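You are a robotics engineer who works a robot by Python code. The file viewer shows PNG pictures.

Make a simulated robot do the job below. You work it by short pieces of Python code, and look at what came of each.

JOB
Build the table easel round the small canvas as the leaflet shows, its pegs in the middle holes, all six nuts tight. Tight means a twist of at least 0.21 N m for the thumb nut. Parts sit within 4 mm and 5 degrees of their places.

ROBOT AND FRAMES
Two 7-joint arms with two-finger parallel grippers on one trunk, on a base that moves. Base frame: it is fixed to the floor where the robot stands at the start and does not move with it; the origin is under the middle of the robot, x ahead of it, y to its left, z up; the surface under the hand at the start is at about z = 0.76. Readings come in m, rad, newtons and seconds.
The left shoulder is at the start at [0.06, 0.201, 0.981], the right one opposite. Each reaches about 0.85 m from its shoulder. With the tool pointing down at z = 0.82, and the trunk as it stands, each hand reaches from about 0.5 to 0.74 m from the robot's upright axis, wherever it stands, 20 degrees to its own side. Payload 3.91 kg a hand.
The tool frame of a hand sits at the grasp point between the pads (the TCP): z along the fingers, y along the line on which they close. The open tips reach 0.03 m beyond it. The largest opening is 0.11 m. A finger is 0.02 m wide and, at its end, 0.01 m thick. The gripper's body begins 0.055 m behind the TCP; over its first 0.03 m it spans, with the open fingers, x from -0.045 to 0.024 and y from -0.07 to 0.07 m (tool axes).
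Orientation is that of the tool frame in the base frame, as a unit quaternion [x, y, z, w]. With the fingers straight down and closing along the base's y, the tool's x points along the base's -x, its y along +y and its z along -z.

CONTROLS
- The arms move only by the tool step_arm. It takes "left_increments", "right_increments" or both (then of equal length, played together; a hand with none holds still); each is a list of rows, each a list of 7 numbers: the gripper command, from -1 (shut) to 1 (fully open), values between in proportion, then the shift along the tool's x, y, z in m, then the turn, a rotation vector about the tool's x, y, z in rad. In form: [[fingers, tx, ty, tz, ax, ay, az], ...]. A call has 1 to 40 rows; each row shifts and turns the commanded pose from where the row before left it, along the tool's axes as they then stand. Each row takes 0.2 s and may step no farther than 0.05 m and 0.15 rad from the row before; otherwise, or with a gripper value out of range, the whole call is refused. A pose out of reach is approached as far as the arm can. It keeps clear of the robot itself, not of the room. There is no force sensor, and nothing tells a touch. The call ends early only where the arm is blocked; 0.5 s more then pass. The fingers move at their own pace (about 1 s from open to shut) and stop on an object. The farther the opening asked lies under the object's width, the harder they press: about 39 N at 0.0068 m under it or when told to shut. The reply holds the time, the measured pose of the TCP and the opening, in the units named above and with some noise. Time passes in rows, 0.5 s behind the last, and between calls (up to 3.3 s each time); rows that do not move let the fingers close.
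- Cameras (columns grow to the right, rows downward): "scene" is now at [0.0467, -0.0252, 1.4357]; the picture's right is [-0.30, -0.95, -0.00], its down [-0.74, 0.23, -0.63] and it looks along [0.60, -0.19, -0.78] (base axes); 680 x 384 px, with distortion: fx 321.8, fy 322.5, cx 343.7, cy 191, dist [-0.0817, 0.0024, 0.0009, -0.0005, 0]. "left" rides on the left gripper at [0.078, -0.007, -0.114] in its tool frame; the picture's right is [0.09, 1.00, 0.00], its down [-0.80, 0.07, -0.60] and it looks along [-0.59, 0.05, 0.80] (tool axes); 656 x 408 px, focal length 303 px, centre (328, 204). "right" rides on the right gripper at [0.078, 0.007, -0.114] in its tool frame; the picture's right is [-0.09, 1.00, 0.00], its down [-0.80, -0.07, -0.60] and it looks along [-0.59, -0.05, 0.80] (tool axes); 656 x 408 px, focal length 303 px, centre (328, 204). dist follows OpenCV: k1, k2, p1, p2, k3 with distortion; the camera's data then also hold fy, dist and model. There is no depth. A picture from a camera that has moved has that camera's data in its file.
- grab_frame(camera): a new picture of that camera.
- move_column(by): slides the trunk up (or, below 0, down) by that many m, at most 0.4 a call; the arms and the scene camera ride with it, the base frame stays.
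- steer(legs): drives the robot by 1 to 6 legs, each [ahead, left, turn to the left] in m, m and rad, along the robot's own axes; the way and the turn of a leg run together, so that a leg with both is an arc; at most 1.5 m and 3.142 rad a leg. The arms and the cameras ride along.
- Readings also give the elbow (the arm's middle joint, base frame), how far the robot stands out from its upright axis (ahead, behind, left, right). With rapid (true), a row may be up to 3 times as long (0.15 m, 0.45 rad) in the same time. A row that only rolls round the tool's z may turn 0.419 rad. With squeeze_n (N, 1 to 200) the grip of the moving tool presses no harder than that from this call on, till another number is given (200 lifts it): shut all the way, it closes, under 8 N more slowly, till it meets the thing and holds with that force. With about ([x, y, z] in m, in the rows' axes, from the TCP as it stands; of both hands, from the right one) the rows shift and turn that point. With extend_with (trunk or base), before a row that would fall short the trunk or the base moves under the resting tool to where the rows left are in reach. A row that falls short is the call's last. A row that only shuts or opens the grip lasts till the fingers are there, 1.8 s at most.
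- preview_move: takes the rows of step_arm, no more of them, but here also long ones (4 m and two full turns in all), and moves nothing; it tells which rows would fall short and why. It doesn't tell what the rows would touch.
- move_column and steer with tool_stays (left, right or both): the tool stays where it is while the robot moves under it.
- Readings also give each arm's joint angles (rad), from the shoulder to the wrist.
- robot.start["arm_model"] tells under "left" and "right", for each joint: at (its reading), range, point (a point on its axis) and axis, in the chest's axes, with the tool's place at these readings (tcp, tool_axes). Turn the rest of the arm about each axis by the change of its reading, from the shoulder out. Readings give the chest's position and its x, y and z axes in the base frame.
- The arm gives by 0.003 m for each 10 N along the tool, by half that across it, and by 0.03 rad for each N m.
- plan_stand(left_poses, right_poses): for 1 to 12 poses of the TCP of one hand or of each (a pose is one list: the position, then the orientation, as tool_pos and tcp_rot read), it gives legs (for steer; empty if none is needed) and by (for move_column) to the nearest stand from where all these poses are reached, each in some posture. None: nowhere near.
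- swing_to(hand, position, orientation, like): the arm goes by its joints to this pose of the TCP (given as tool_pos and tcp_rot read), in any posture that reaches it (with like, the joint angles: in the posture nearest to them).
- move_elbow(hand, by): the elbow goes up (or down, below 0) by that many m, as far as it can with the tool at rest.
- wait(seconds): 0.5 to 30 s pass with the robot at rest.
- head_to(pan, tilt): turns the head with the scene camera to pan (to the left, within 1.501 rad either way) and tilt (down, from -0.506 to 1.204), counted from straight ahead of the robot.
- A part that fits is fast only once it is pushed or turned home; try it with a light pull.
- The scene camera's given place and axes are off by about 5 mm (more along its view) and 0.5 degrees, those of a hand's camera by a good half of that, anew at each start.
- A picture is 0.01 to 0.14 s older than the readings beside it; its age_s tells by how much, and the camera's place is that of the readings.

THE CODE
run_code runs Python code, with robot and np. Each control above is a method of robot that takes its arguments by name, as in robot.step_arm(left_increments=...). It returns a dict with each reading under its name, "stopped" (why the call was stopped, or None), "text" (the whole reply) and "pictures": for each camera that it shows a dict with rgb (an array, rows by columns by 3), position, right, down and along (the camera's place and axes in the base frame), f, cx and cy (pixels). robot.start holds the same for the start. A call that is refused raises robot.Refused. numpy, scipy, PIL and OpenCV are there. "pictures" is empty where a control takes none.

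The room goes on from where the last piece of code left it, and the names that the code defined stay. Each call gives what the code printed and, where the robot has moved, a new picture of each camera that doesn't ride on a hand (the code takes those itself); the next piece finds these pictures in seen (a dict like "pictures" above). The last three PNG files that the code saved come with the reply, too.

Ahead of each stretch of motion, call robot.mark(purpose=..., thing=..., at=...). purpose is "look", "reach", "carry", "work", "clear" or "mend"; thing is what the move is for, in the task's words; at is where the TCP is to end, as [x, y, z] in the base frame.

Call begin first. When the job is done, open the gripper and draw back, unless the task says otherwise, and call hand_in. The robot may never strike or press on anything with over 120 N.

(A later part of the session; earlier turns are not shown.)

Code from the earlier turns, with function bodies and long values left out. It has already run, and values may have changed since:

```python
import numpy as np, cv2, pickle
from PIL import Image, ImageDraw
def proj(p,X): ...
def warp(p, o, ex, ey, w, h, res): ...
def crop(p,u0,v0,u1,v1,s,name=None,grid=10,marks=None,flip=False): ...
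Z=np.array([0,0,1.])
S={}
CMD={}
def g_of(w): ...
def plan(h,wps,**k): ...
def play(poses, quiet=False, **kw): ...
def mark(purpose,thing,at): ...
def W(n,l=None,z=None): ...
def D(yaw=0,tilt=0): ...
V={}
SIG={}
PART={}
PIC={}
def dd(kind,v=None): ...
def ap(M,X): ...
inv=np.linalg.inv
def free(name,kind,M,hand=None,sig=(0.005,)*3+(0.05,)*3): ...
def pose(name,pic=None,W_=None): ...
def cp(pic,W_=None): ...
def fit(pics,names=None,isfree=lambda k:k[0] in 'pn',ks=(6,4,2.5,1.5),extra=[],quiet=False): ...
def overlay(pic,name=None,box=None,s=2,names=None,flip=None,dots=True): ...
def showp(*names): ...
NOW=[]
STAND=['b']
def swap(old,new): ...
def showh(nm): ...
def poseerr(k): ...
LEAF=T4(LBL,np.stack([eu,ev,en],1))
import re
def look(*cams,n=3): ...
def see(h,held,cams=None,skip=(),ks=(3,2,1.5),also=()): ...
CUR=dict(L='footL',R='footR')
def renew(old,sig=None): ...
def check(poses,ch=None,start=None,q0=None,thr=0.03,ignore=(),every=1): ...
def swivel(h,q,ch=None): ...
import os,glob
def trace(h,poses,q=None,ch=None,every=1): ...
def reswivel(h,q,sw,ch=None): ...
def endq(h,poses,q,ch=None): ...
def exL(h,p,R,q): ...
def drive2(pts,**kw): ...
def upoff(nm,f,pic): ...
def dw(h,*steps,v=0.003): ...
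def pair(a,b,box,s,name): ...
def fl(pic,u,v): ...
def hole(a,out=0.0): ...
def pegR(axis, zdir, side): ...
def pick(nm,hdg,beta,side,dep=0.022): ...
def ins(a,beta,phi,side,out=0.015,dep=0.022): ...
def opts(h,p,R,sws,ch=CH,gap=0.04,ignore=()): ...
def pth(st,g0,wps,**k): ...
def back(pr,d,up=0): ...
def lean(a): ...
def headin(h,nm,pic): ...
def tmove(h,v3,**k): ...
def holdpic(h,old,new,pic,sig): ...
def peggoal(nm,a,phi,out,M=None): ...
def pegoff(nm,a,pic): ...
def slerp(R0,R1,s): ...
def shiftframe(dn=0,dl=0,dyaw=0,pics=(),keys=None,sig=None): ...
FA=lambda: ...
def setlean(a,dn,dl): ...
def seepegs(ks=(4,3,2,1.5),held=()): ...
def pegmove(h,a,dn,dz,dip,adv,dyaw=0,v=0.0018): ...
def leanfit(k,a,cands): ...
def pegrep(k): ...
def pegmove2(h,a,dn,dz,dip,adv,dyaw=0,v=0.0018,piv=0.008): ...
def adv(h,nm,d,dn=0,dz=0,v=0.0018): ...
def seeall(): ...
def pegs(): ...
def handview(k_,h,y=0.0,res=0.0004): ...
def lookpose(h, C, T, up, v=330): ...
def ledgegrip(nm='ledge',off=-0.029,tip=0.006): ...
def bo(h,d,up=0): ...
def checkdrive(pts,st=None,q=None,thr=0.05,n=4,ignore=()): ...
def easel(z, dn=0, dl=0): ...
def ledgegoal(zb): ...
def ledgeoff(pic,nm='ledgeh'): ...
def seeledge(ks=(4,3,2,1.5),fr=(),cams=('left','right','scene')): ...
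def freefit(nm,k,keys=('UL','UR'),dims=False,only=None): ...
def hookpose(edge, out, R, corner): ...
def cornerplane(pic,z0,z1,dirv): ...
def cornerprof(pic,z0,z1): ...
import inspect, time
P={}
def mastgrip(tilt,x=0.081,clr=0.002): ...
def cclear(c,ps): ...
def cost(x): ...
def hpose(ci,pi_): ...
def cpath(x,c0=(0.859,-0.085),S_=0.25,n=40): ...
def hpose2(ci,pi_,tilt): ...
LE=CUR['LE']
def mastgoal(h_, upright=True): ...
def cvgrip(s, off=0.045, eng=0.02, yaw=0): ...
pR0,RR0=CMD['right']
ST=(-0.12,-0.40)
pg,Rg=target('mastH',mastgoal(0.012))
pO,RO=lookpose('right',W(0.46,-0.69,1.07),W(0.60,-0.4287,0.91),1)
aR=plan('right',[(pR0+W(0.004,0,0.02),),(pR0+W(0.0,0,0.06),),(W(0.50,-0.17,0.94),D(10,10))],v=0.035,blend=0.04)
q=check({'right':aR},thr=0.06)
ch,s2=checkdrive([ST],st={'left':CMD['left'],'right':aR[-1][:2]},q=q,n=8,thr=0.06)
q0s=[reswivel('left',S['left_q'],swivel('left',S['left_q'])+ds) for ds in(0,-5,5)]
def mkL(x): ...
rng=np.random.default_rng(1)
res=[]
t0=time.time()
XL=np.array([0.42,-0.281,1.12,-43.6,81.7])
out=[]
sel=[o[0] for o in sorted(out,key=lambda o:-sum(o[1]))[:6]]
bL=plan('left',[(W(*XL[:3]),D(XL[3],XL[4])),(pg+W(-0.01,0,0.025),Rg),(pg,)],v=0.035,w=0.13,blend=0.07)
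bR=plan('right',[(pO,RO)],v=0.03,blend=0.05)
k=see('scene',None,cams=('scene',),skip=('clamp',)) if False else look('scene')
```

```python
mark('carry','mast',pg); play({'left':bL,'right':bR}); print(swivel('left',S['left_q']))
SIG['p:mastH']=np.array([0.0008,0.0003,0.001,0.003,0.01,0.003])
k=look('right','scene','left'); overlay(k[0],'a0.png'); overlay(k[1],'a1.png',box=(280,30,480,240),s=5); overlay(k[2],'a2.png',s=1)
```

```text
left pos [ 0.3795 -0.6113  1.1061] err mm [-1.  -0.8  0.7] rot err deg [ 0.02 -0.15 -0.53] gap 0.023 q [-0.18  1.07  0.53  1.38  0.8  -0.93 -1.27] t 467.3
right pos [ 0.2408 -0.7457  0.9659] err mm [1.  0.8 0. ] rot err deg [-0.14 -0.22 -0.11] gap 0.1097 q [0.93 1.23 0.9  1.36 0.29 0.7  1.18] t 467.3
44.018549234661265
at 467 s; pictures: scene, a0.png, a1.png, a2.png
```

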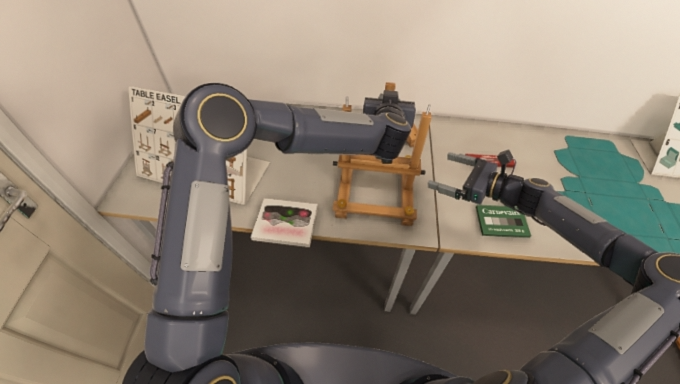

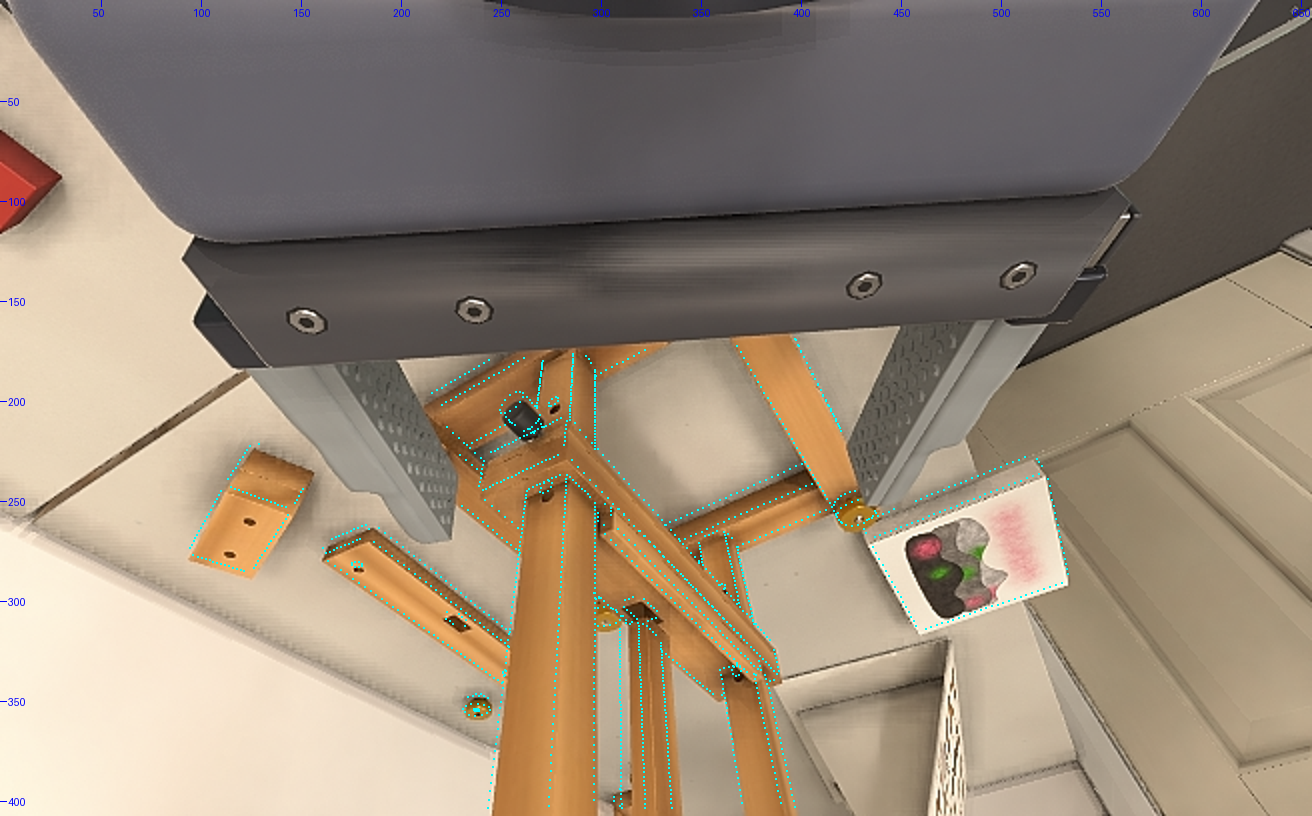

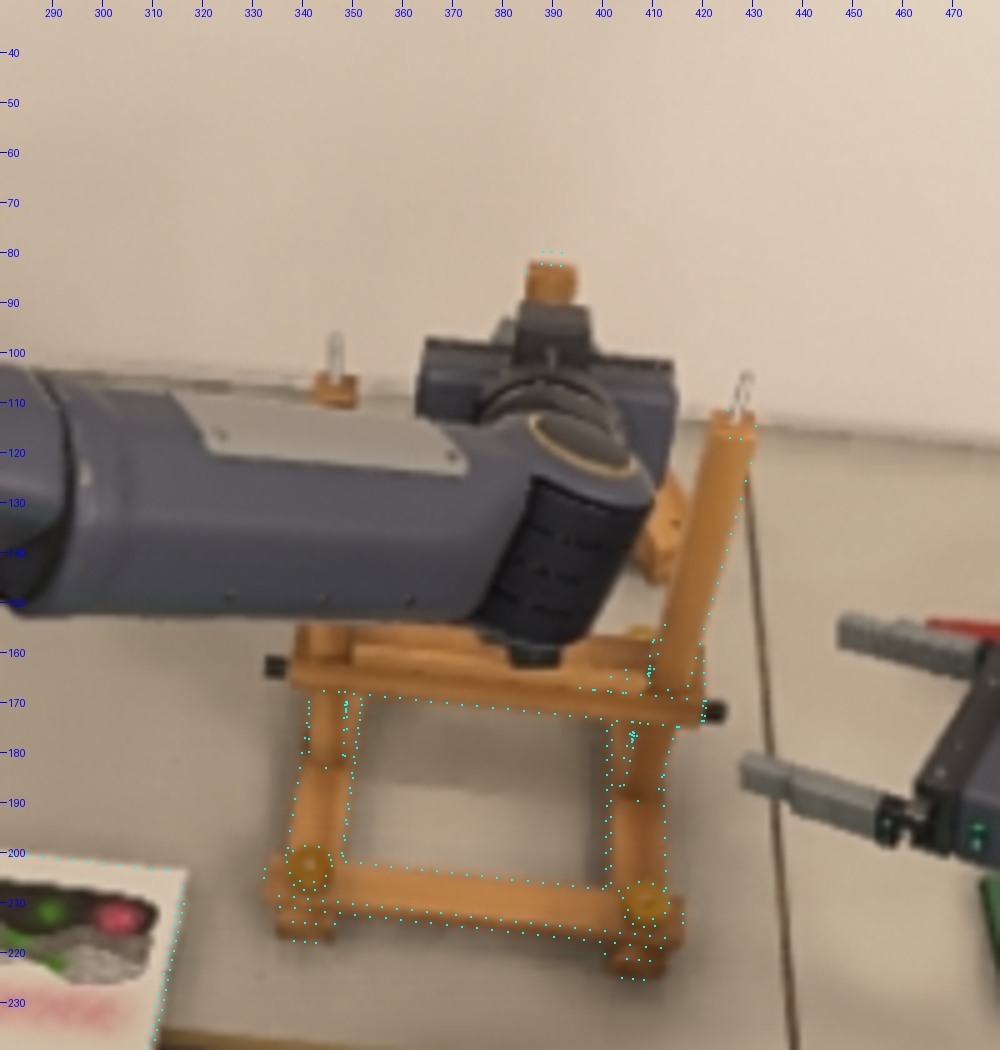

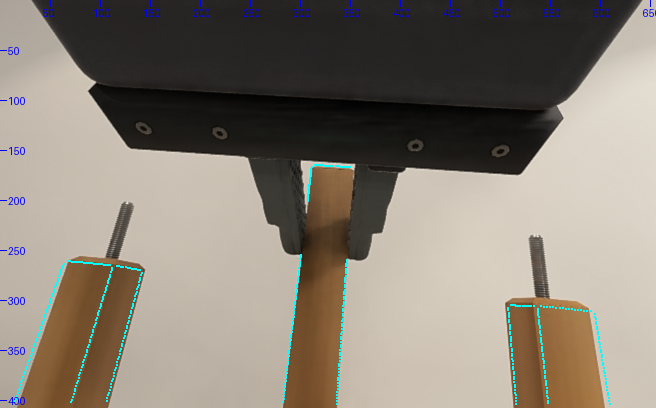

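```python
def standfit(k,skip=('clamp',),held=(),ks=(5,3,2,1.5),also=()):
    sk='s:'+STAND[0]; SIG[sk]=np.array([0.002,0.002,0.002,0.001,0.001,0.002]); fr=['p:'+x for x in list(held)+list(also)]
    fit(k,names=[x for x in NOW if x not in skip and not PART[x].get('hand')],isfree=lambda q:q[0]=='n' or q==sk,ks=ks)
    fit(k,names=[x for x in NOW if x not in skip],isfree=lambda q:q[0]=='n' or q==sk or q in fr,ks=(3,2,1.5)); print('stand corr',(V[sk]*1000).round(1))
K126=k; standfit(k,held=['mastH'],also=[LE,CUR['UL'],CUR['UR']]); showh('mastH'); showp(LE); lean('UL'); lean('UR')
def mastoff(pic):
    M=pose('mastH',pic); d=dd('ledge'); dm=dd('mast'); Ml=pose(LE); x=ap(inv(Ml),ap(M,[-dm['L']/2,0,dm['H']/2]))-[0,d['sy'],d['H']]; a=inv(Ml)[:3,:3]@M[:3,:3]
    print('mast end - slot (n,l,z) mm',(np.array([x[1],-x[0],x[2]])*1000).round(2),'lean n,l deg',np.degrees([a[1,0],-a[0,0]]).round(2),'yaw',np.degrees(-a[1,1]).round(2)); return np.array([x[1],-x[0],x[2]])*1000
for p in k: mastoff(p)
overlay(k[0],'a0.png',box=(290,50,390,140),s=10,flip=False); overlay(k[0],'a1.png',box=(290,50,390,140),s=10,flip=False,dots=False); overlay(k[2],'a2.png',s=2)
```

```text
right126 1010 med|r| 0.22; scene126 169 med|r| 0.24; left126 267 med|r| 0.19; 
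right126 1128 med|r| 0.20; scene126 169 med|r| 0.28; left126 387 med|r| 0.10; 
stand corr [-2.5 -0.4 -0.7  1.  -0.4  1. ]
mastH in hand [74.95 -0.15 57.96] axes [[-0.9597, 0.0003, -0.2812], [0.0004, 1.0, -0.0001], [0.2812, -0.0002, -0.9597]] moved [-0.89 -0.15  1.41  0.24  8.14  0.3 ] sd [0.35 0.1  0.38 2.92 4.33 1.88]
ledgeE [ 0.5885 -0.4292  0.8604] ypr [-90.01   0.17  -1.97] sd [0.4 0.3 0.3 5.6 2.  1.6]
UL foot [ 0.5832 -0.3288  0.7798] top [ 0.5836 -0.3286  1.0713] lean deg [0.09 0.04] yaw -0.27
UR foot [ 0.5829 -0.5285  0.7799] top [ 0.5832 -0.5297  1.0714] lean deg [ 0.05 -0.24] yaw 0.03
mast end - slot (n,l,z) mm [-4.37 -0.98 12.24] lean n,l deg [0.19 0.17] yaw -0.37
mast end - slot (n,l,z) mm [-4.37 -0.98 12.24] lean n,l deg [0.19 0.17] yaw -0.37
mast end - slot (n,l,z) mm [-4.37 -0.98 12.24] lean n,l deg [0.19 0.17] yaw -0.37
at 467 s; pictures: a0.png, a1.png, a2.png
```

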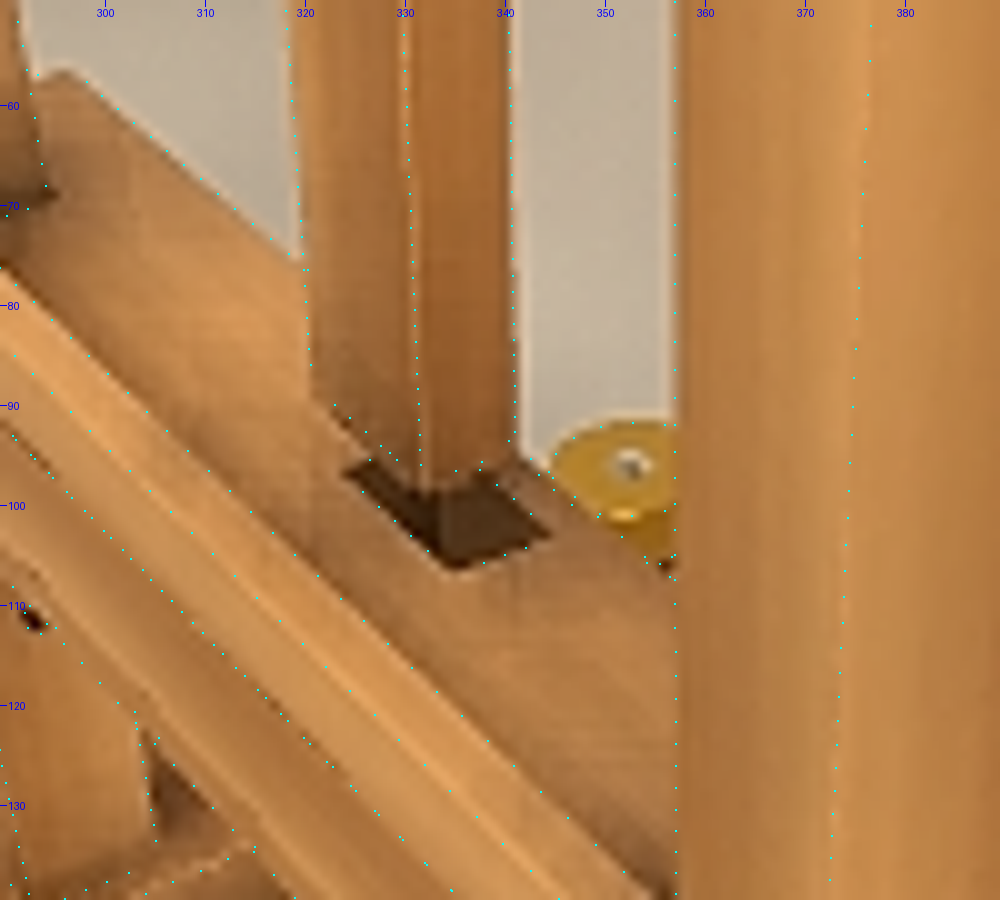

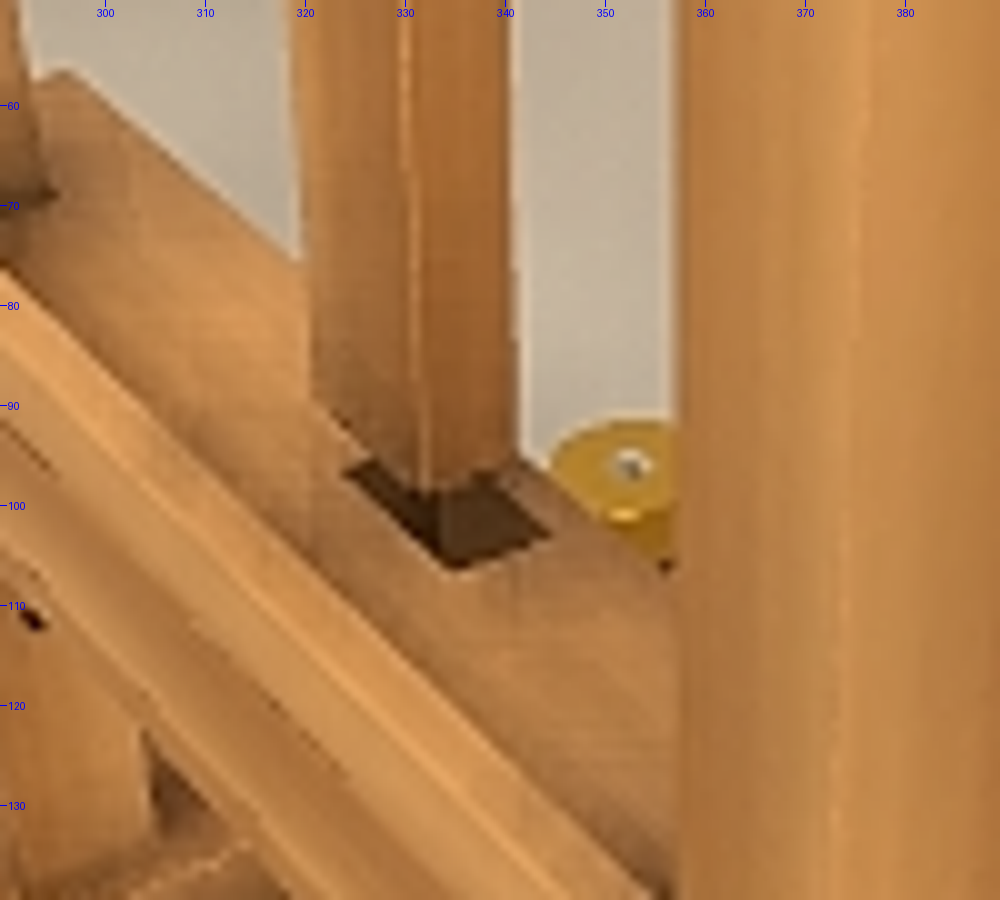

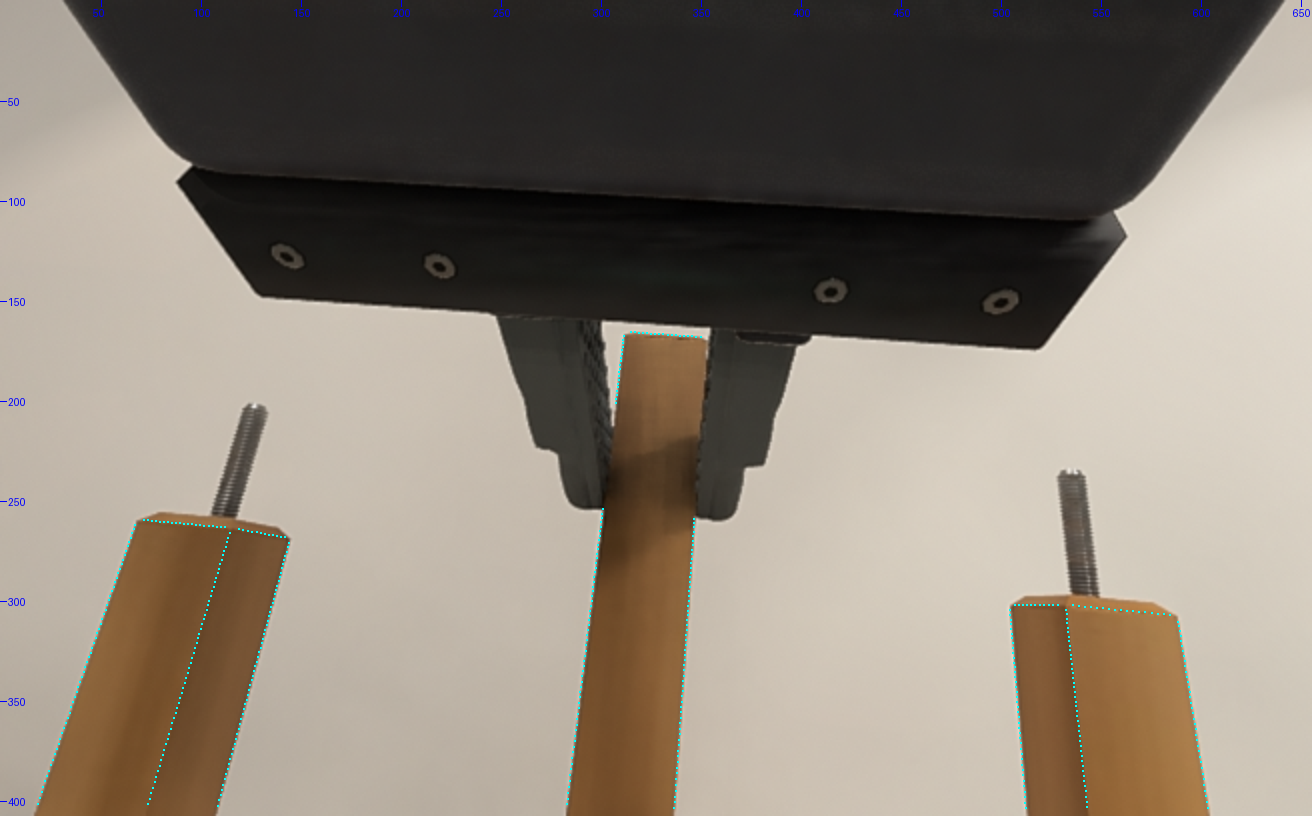

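```python
play({'left':dw('left',(4.1,0.9,-8.5),v=0.003)},quiet=True)
k=see('left','mastH',cams=('left','right','scene'),skip=('clamp',)); o=mastoff(k[0])
overlay(k[1],'a0.png',box=(300,60,370,130),s=10,flip=False)
```

```text
left127 417 med|r| 0.10; right127 1138 med|r| 0.20; scene127 163 med|r| 0.26; 
left127 | -cam [-2.83 -1.87 -1.21] [0.01 0.03 0.03] | -read [-2.14 -0.   -0.63] [-0.02  0.12  0.28] | -cmd [-2.62 -1.47  1.07] [ 0.05 -0.01 -0.25] sd [0.06 0.09 0.08]
mast end - slot (n,l,z) mm [-0.47 -0.13  3.94] lean n,l deg [0.23 0.15] yaw -0.38
at 468 s; pictures: scene, a0.png
```

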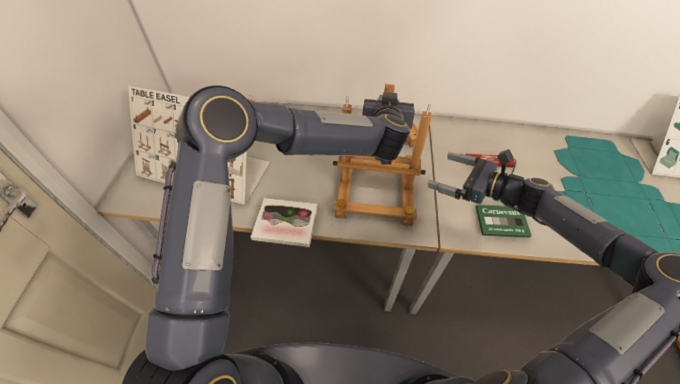

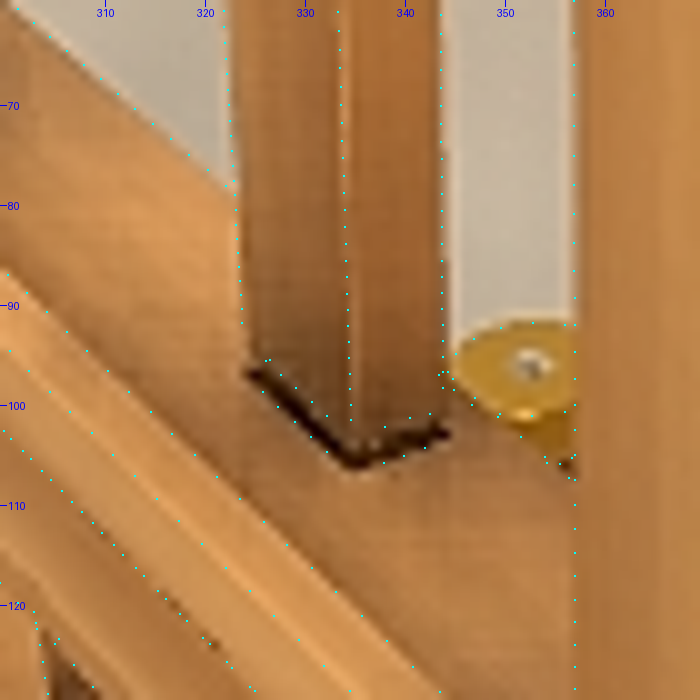

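```python
mark('work','mast into the ledge slot',CMD['left'][0]-Z*0.022)
play({'left':dw('left',(0.1,0,-10),v=0.0025)},quiet=True)
k=see('left','mastH',cams=('left','right','scene'),skip=('clamp',),also=[LE]); o=mastoff(k[0]); showh('mastH'); showp(LE)
overlay(k[1],'a0.png',box=(300,60,370,130),s=10,flip=False)
```

```text
left128 453 med|r| 0.12; right128 1136 med|r| 0.20; scene128 153 med|r| 0.27; 
left128 | -cam [-1.76 -1.84 -1.6 ] [ 0.   -0.    0.01] | -read [-2.29  0.01 -0.27] [ 0.05  0.06 -0.04] | -cmd [-3.14 -0.81  1.13] [ 0.01 -0.03 -0.22] sd [0.06 0.09 0.08]
mast end - slot (n,l,z) mm [-0.05  0.47 -5.73] lean n,l deg [0.24 0.18] yaw -0.34
mastH in hand [74.79 -0.11 58.09] axes [[-0.9596, -0.0003, -0.2815], [-0.0004, 1.0, 0.0002], [0.2815, 0.0003, -0.9596]] moved [-0.78 -0.11  1.24 -0.34  7.83 -0.28] sd [0.34 0.1  0.3  2.92 4.17 1.89]
ledgeE [ 0.5885 -0.4292  0.8604] ypr [-90.02   0.19  -1.94] sd [0.4 0.3 0.3 5.8 2.  1.5]
at 470 s; pictures: scene, a0.png
```

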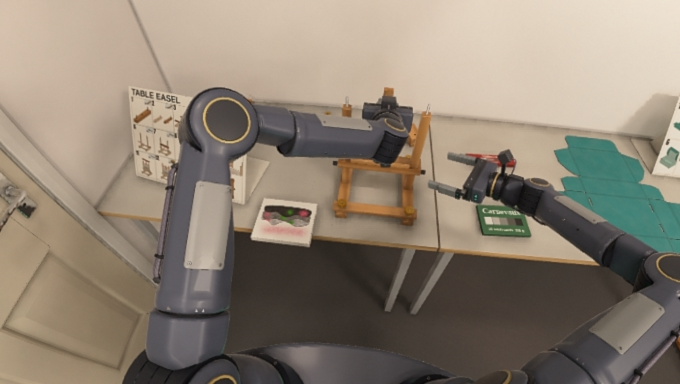

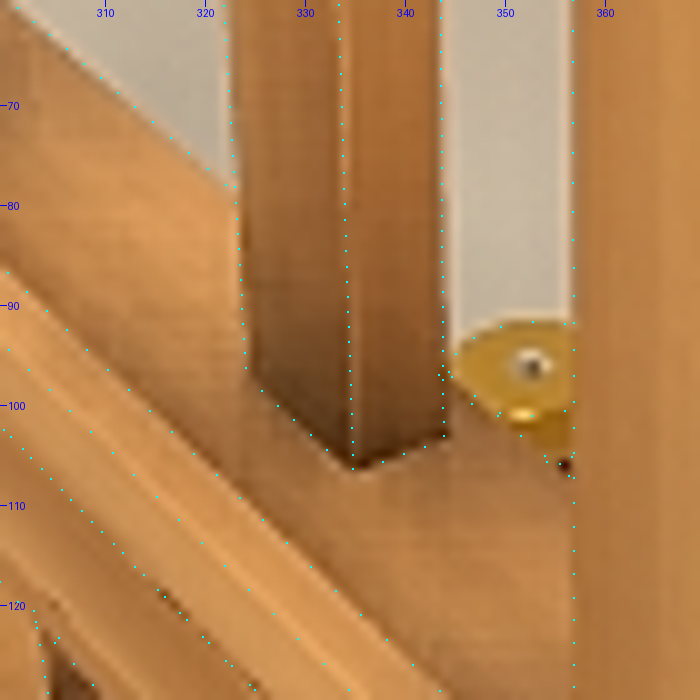

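```python
play({'left':dw('left',(-0.4,-0.2,-12.5),v=0.0025)},quiet=True)
k=see('left','mastH',cams=('left','right','scene'),skip=('clamp',),also=[LE]); o=mastoff(k[0]); showh('mastH'); showp(LE)
```

```text
left129 293 med|r| 0.23; right129 1060 med|r| 0.28; scene129 151 med|r| 0.24; 
left129 | -cam [-3.52 -1.86 -1.63] [0.01 0.01 0.  ] | -read [-5.55 -1.98  0.04] [-0.07 -0.06  0.04] | -cmd [-4.98 -1.89  4.34] [-0.08 -0.47 -0.3 ] sd [0.13 0.17 0.26]
mast end - slot (n,l,z) mm [ -1.21  -1.32 -14.57] lean n,l deg [-1.29  0.26] yaw -0.42
mastH in hand [74.89 -0.12 58.  ] axes [[-0.9595, -0.0003, -0.2818], [-0.0005, 1.0, 0.0004], [0.2818, 0.0005, -0.9595]] moved [-0.85 -0.12  1.35 -0.51  7.46 -0.33] sd [0.33 0.1  0.39 2.92 4.4  1.9 ]
ledgeE [ 0.5891 -0.429   0.8602] ypr [-90.03   0.19  -3.  ] sd [0.4 0.3 0.4 6.1 2.  1.6]
at 471 s; pictures: scene
```

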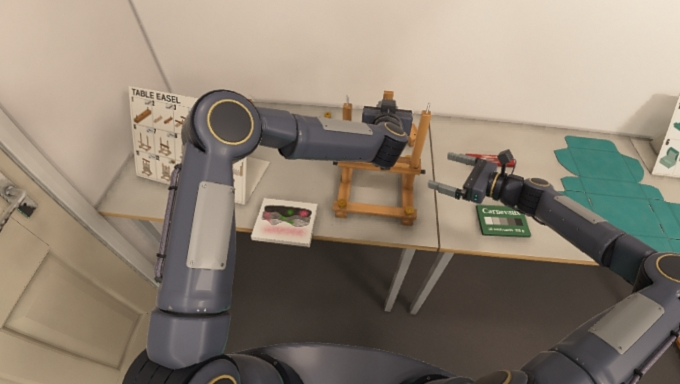

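```python
K129=k
for p in k: V['n:'+p][:]=0
fr=['p:mastH','p:'+LE,'p:'+CUR['UL'],'p:'+CUR['UR']]; print(SIG['p:'+CUR['UL']],SIG['p:'+LE])
old=dict(CUR)
for a in('UL','UR','LE'): renew(CUR[a],sig=np.array([0.0003,0.001,0.001,0.02,0.03,0.03]) if a!='LE' else np.array([0.001,0.001,0.001,0.03,0.01,0.01]))
LE=CUR['LE']
for p in k: PIC[p]['parts']=list(NOW)
fr=['p:'+LE,'p:'+CUR['UL'],'p:'+CUR['UR']]
fit(k,names=[x for x in NOW if x!='clamp'],isfree=lambda q:q[0]=='n' or q in fr,ks=(6,4,2.5,1.5)); poseerr(k[0]); lean('UL'); lean('UR'); showp(LE); mastoff(k[0])
overlay(k[0],'a0.png',s=2); overlay(k[1],'a1.png',box=(260,0,440,230),s=4,flip=False); pair('right128','right129',(230,180,410,408),4,'a2.png')
```

```text
[0.0003 0.003  0.003  0.02   0.02   0.02  ] [0.001  0.001  0.0007 0.02   0.005  0.005 ]
left129 492 med|r| 0.11; right129 1114 med|r| 0.21; scene129 154 med|r| 0.24; 
left129 | -cam [-2.03 -0.46 -2.29] [0.1  0.01 0.05] | -read [-4.05 -0.58 -0.62] [ 0.02 -0.06  0.09] | -cmd [-3.49 -0.48  3.68] [ 0.01 -0.46 -0.25] sd [0.21 0.35 0.29]
UL foot [ 0.583  -0.329   0.7801] top [ 0.5876 -0.3287  1.0716] lean deg [0.9  0.07] yaw -0.37
UR foot [ 0.5826 -0.5286  0.7802] top [ 0.5873 -0.5295  1.0716] lean deg [ 0.93 -0.18] yaw 0.03
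ledgeE_87 [ 0.5895 -0.4289  0.8599] ypr [-90.     0.26  -3.36] sd [0.5 0.3 0.4 6.  2.2 1.7]
mast end - slot (n,l,z) mm [ -0.14   0.25 -14.88] lean n,l deg [-1.64  0.25] yaw -0.41
at 471 s; pictures: a0.png, a1.png, a2.png
```

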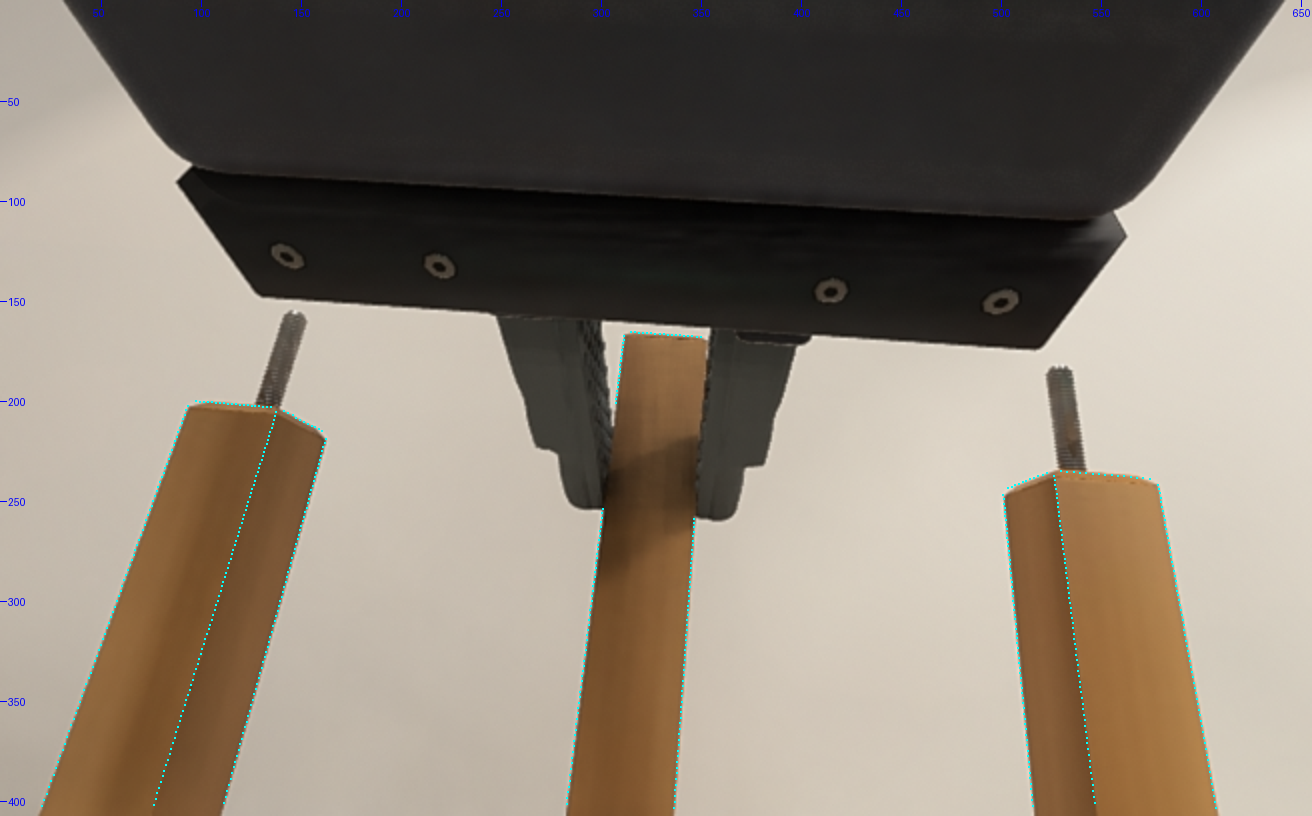

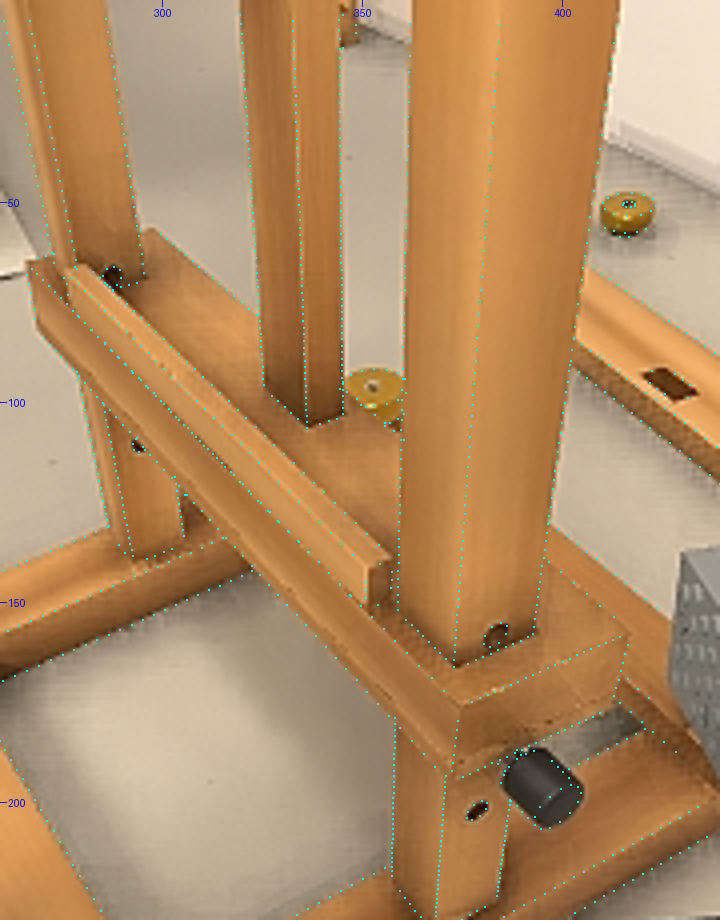

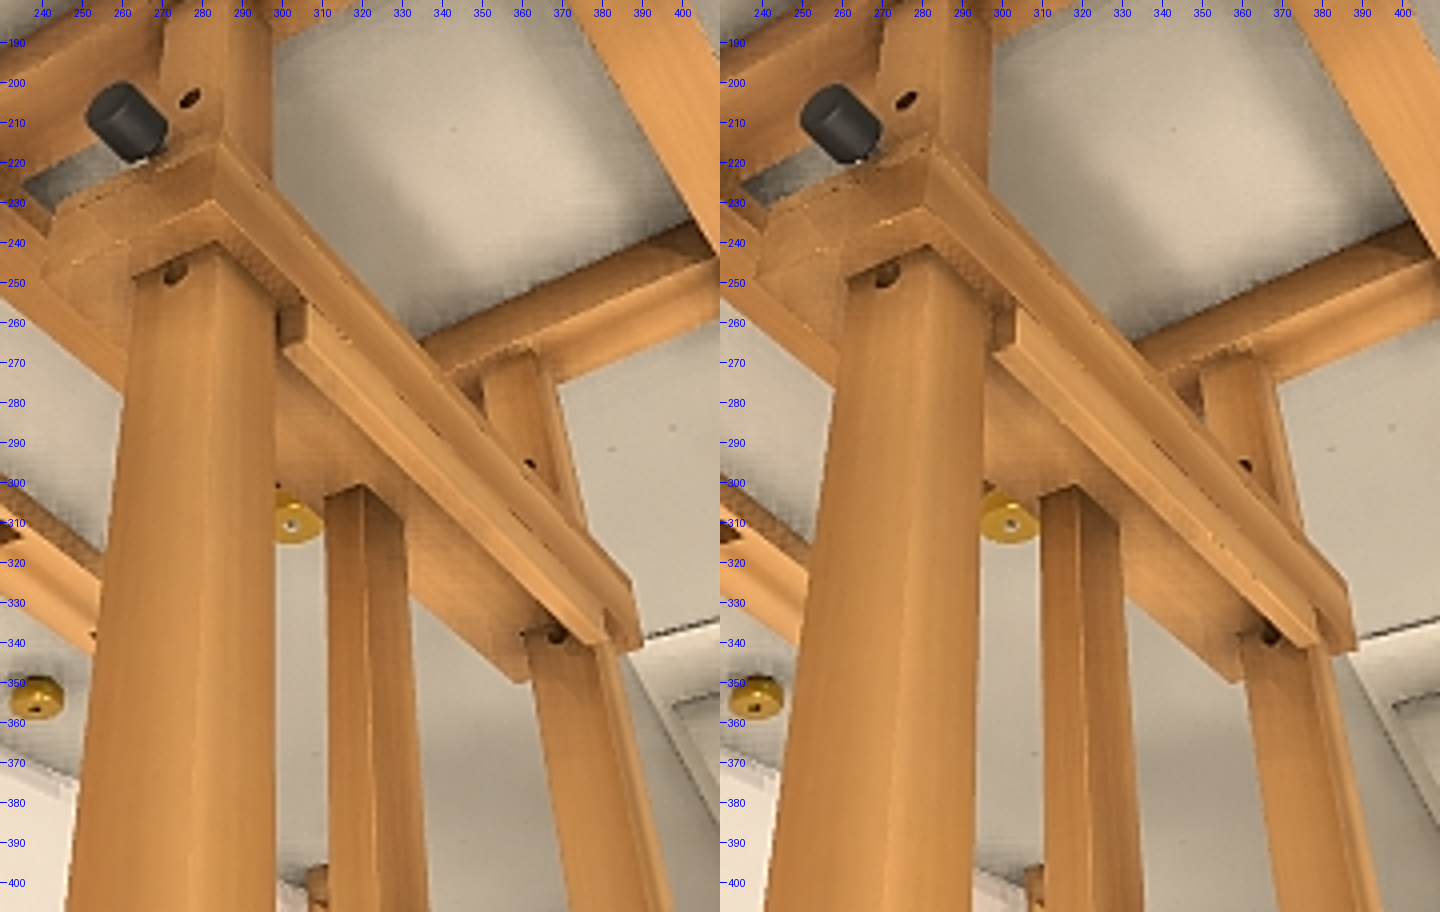

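```python
print([f for f in os.listdir('.') if f.endswith('.png') and not re.match(r'(left|right|scene)\d+\.png',f)])
best=[]
for k in PIC:
    if k in P:
        c_=cp(k); X=ap(LEAF,[[0.3,0.14,0],[0.31,0.14,0],[0.3,0.15,0]]); uv=proj(c_,X); h_,w_=P[k]['rgb'].shape[:2]
        if 0<uv[0,0]<w_ and 0<uv[0,1]<h_ and ap(inv(LEAF),c_['position'])[2]*ap(inv(LEAF),W(0,0,1.4))[2]>0: best.append((round(abs(np.cross(np.r_[uv[1]-uv[0],0],np.r_[uv[2]-uv[0],0])[2])**.5,1),k,uv[0].round().tolist()))
print(sorted(best)[::-1][:10]); print([k for k in P if k not in PIC])
```

```text
['a1.png', 'a2.png', 't0.png', 'l_left0.png', 'a.png', 'c.png', 'l_right0.png', 'a0.png', 't2.png', 'l_scene0.png', 't1.png', 'l_1.png', 'b.png']
[(np.float64(12.2), 'left1', [201.0, 79.0]), (np.float64(8.2), 'left124', [177.0, 55.0]), (np.float64(4.7), 'scene2', [281.0, 59.0]), (np.float64(4.1), 'scene123', [340.0, 304.0]), (np.float64(4.1), 'scene122', [340.0, 304.0]), (np.float64(4.1), 'scene121', [340.0, 303.0]), (np.float64(4.1), 'scene119', [340.0, 303.0]), (np.float64(4.1), 'scene118', [340.0, 304.0]), (np.float64(4.1), 'scene117', [340.0, 304.0]), (np.float64(4.1), 'scene116', [340.0, 304.0])]
[]
at 471 s; pictures: none, as the robot has not moved
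```

```python
def leafview(k,u0,u1,v0,v1,res):
    return warp(cp(k),ap(LEAF,[u0,v1,0]),LEAF[:3,0],-LEAF[:3,1],int((u1-u0)/res),int((v1-v0)/res),res)
Image.fromarray(leafview('left1',0,0.43,0,0.2,0.00028)).save('a0.png')
Image.fromarray(leafview('left1',0.16,0.43,0,0.19,0.00018)).save('a1.png')
```

```text
at 471 s; pictures: a0.png, a1.png
```

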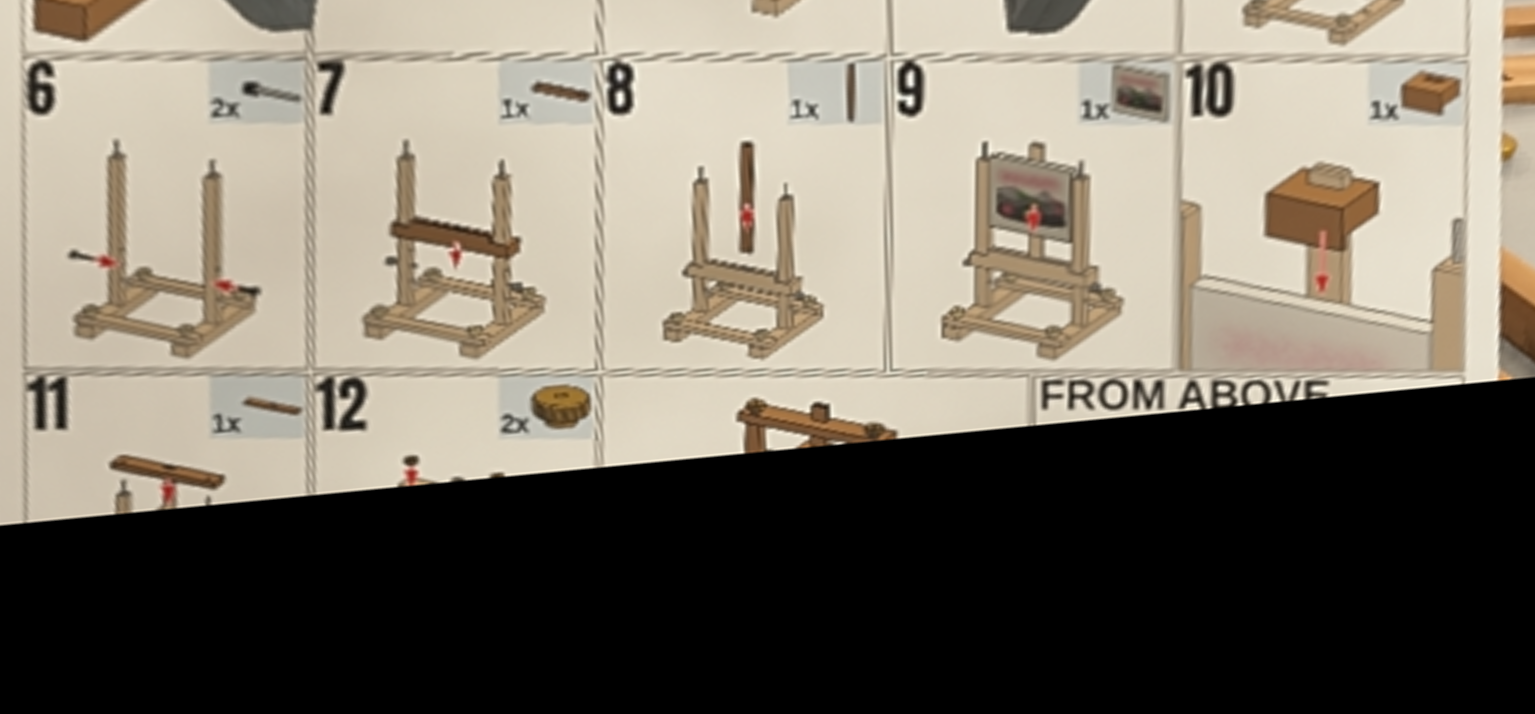

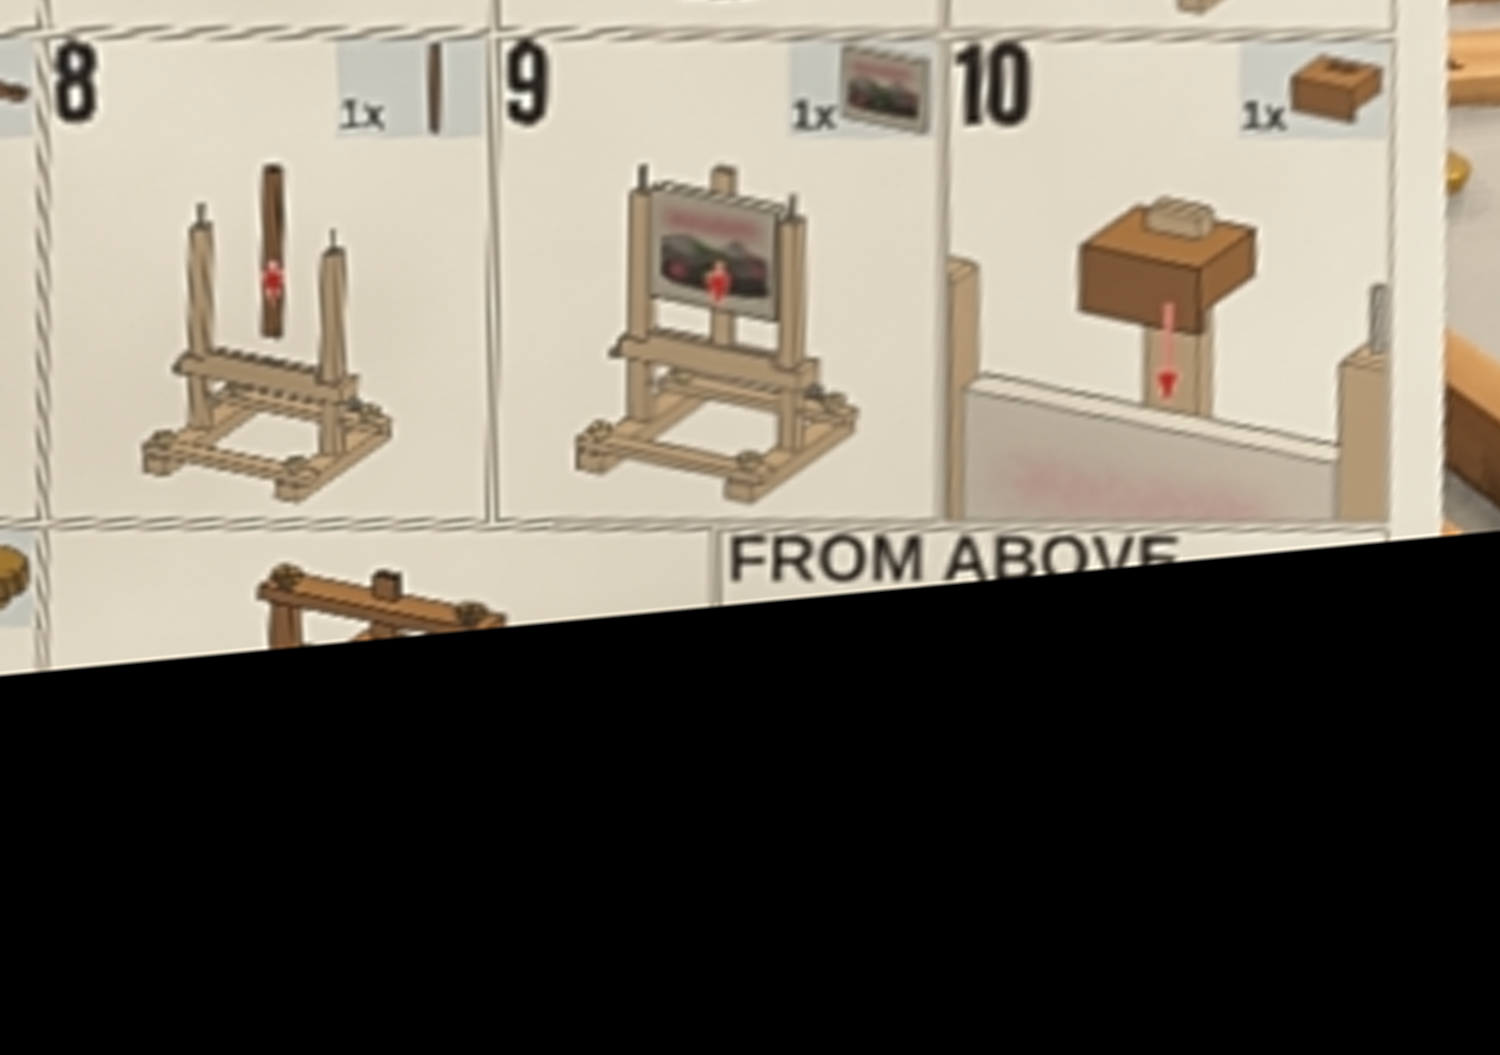

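```python
best=[]; d=dd('ledge')
for k in PIC:
    if k in P:
        for nm in PIC[k]['parts']:
            if PART[nm]['kind']=='ledge':
                c_=cp(k); M=pose(nm,k); X=ap(M,[0,d['sy'],d['H']]); uv=proj(c_,X[None])[0]; h_,w_=P[k]['rgb'].shape[:2]; e=ap(inv(M),c_['position'])-[0,d['sy'],d['H']]
                if 0<uv[0]<w_ and 0<uv[1]<(240 if PIC[k]['cam']!='scene' else h_) and np.linalg.norm(e)<0.5: best.append((round(float(np.linalg.norm(e)),3),k,nm,uv.round().tolist(),(e[:2]/e[2]).round(2).tolist()))
print(*sorted(best)[:40],sep='\n')
```

```text
(0.139, 'left107', 'ledge_79', [311.0, 131.0], [0.43, -0.01])
(0.139, 'left108', 'ledgeh', [311.0, 131.0], [0.43, -0.02])
(0.139, 'left109', 'ledgeh', [311.0, 131.0], [0.43, -0.02])
(0.139, 'left110', 'ledgeh', [311.0, 131.0], [0.43, -0.02])
(0.139, 'left111', 'ledgeh', [311.0, 131.0], [0.43, -0.02])
(0.139, 'left112', 'ledgeh', [311.0, 131.0], [0.43, -0.02])
(0.139, 'left113', 'ledgeh', [311.0, 131.0], [0.43, -0.02])
(0.184, 'left106', 'ledge', [317.0, 92.0], [0.29, -0.01])
(0.355, 'right126', 'ledgeE', [335.0, 100.0], [1.46, -0.85])
(0.355, 'right127', 'ledgeE', [335.0, 100.0], [1.46, -0.85])
(0.355, 'right128', 'ledgeE', [335.0, 100.0], [1.46, -0.85])
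(0.356, 'right129', 'ledgeE_87', [336.0, 100.0], [1.46, -0.87])
(0.399, 'right109', 'ledgeh', [334.0, 23.0], [2.71, -1.21])
(0.42, 'right110', 'ledgeh', [335.0, 63.0], [2.02, -0.91])
(0.422, 'right111', 'ledgeh', [337.0, 67.0], [1.95, -0.89])
(0.45, 'left105', 'ledge', [304.0, 56.0], [0.19, -0.05])
(0.462, 'left26', 'ledge', [297.0, 47.0], [0.6, -0.15])
(0.473, 'right112', 'ledgeh', [340.0, 132.0], [1.25, -0.57])
(0.498, 'left23', 'ledge', [292.0, 92.0], [0.47, -0.37])
(0.499, 'left4', 'ledge', [295.0, 93.0], [0.48, -0.36])
at 471 s; pictures: none, as the robot has not moved
```

```python
ims=[]
for k,nm in[('left107','ledge_79'),('left106','ledge')]:
    c_=cp(k); M=pose(nm,k); uv=proj(c_,ap(M,[0,d['sy'],d['H']])[None])[0]; mk=[]
    for dz in(0,0.015,0.018,0.021,0.024):
        mk+=proj(c_,ap(M,[[-d['sl']/2,d['sy']+s*d['sw']/2,d['H']-dz] for s in(-1,1)])).tolist()
    print(k,np.array(mk).round(1)[::2].tolist())
    q_=dict(c_); q_['rgb']=np.clip((c_['rgb']/255.)**0.5*300,0,255).astype(np.uint8)
    ims.append(np.array(crop(q_,uv[0]-28,uv[1]-35,uv[0]+28,uv[1]+35,12,marks=mk)))
Image.fromarray(np.hstack(ims)).save('a0.png')
```

```text
left107 [[322.7, 157.6], [323.0, 143.8], [323.0, 141.3], [323.1, 138.8], [323.1, 136.5]]
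left106 [[326.2, 114.3], [326.3, 106.0], [326.3, 104.4], [326.3, 102.9], [326.3, 101.4]]
at 471 s; pictures: a0.png
```

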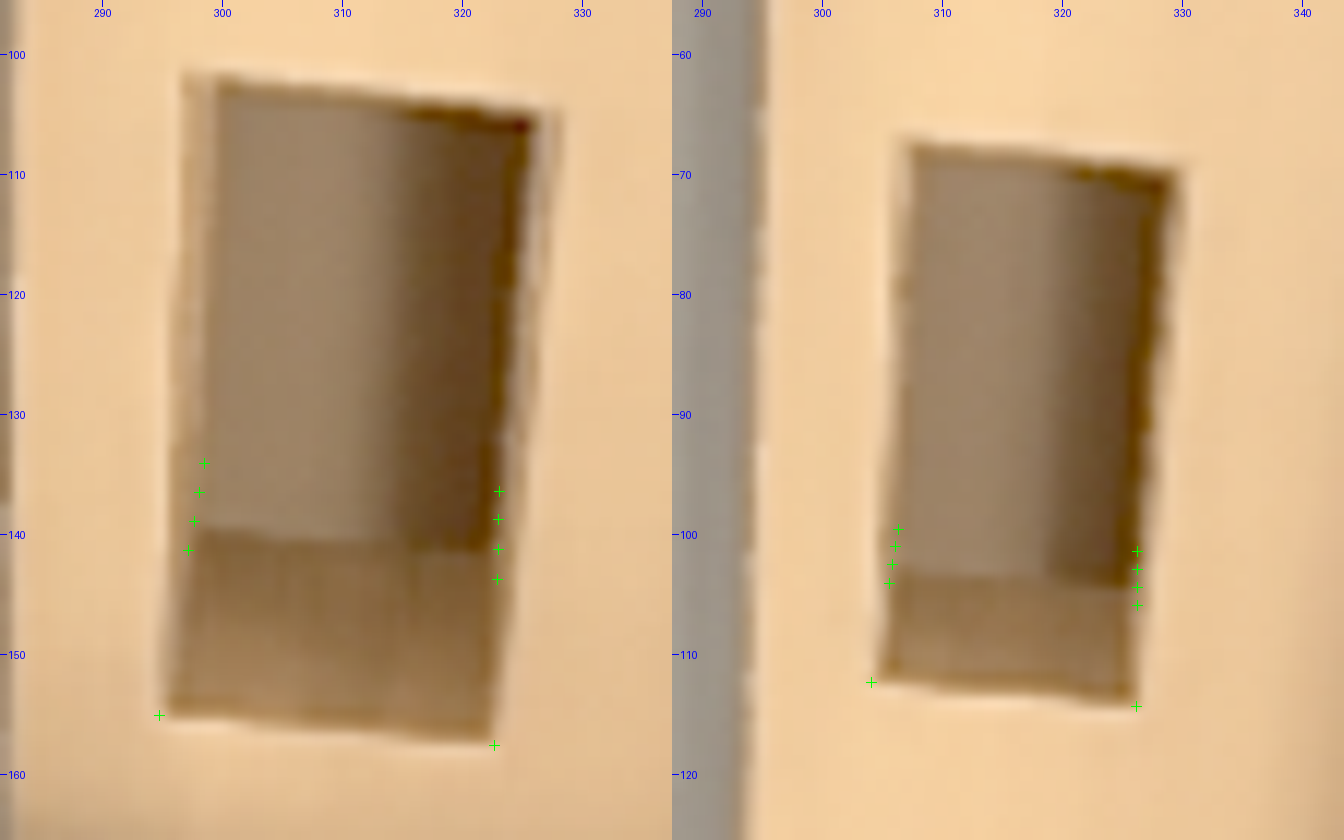

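```python
p0,R0=CMD['left']; mark('clear','mast',p0-R0.apply(Z)*0.07)
play({'left':[(p0+Z*0.0025,R0,-1),(p0+Z*0.0025,R0,g_of(0.05))]+[(p0+Z*0.0025,R0,g_of(0.05))]*2},quiet=True)
free('mastE','mast',pose('mastH',K129[0]),sig=[0.001,0.002,0.002,0.01,0.04,0.02]); swap('mastH','mastE'); CUR['M']='mastE'
for a in('UL','UR','LE'): renew(CUR[a])
LE=CUR['LE']; k=look('left','right','scene')
overlay(k[0],'a0.png',s=2); overlay(k[1],'a1.png',box=(260,0,440,230),s=4,flip=False)
```

```text
at 472 s; pictures: scene, a0.png, a1.png
```

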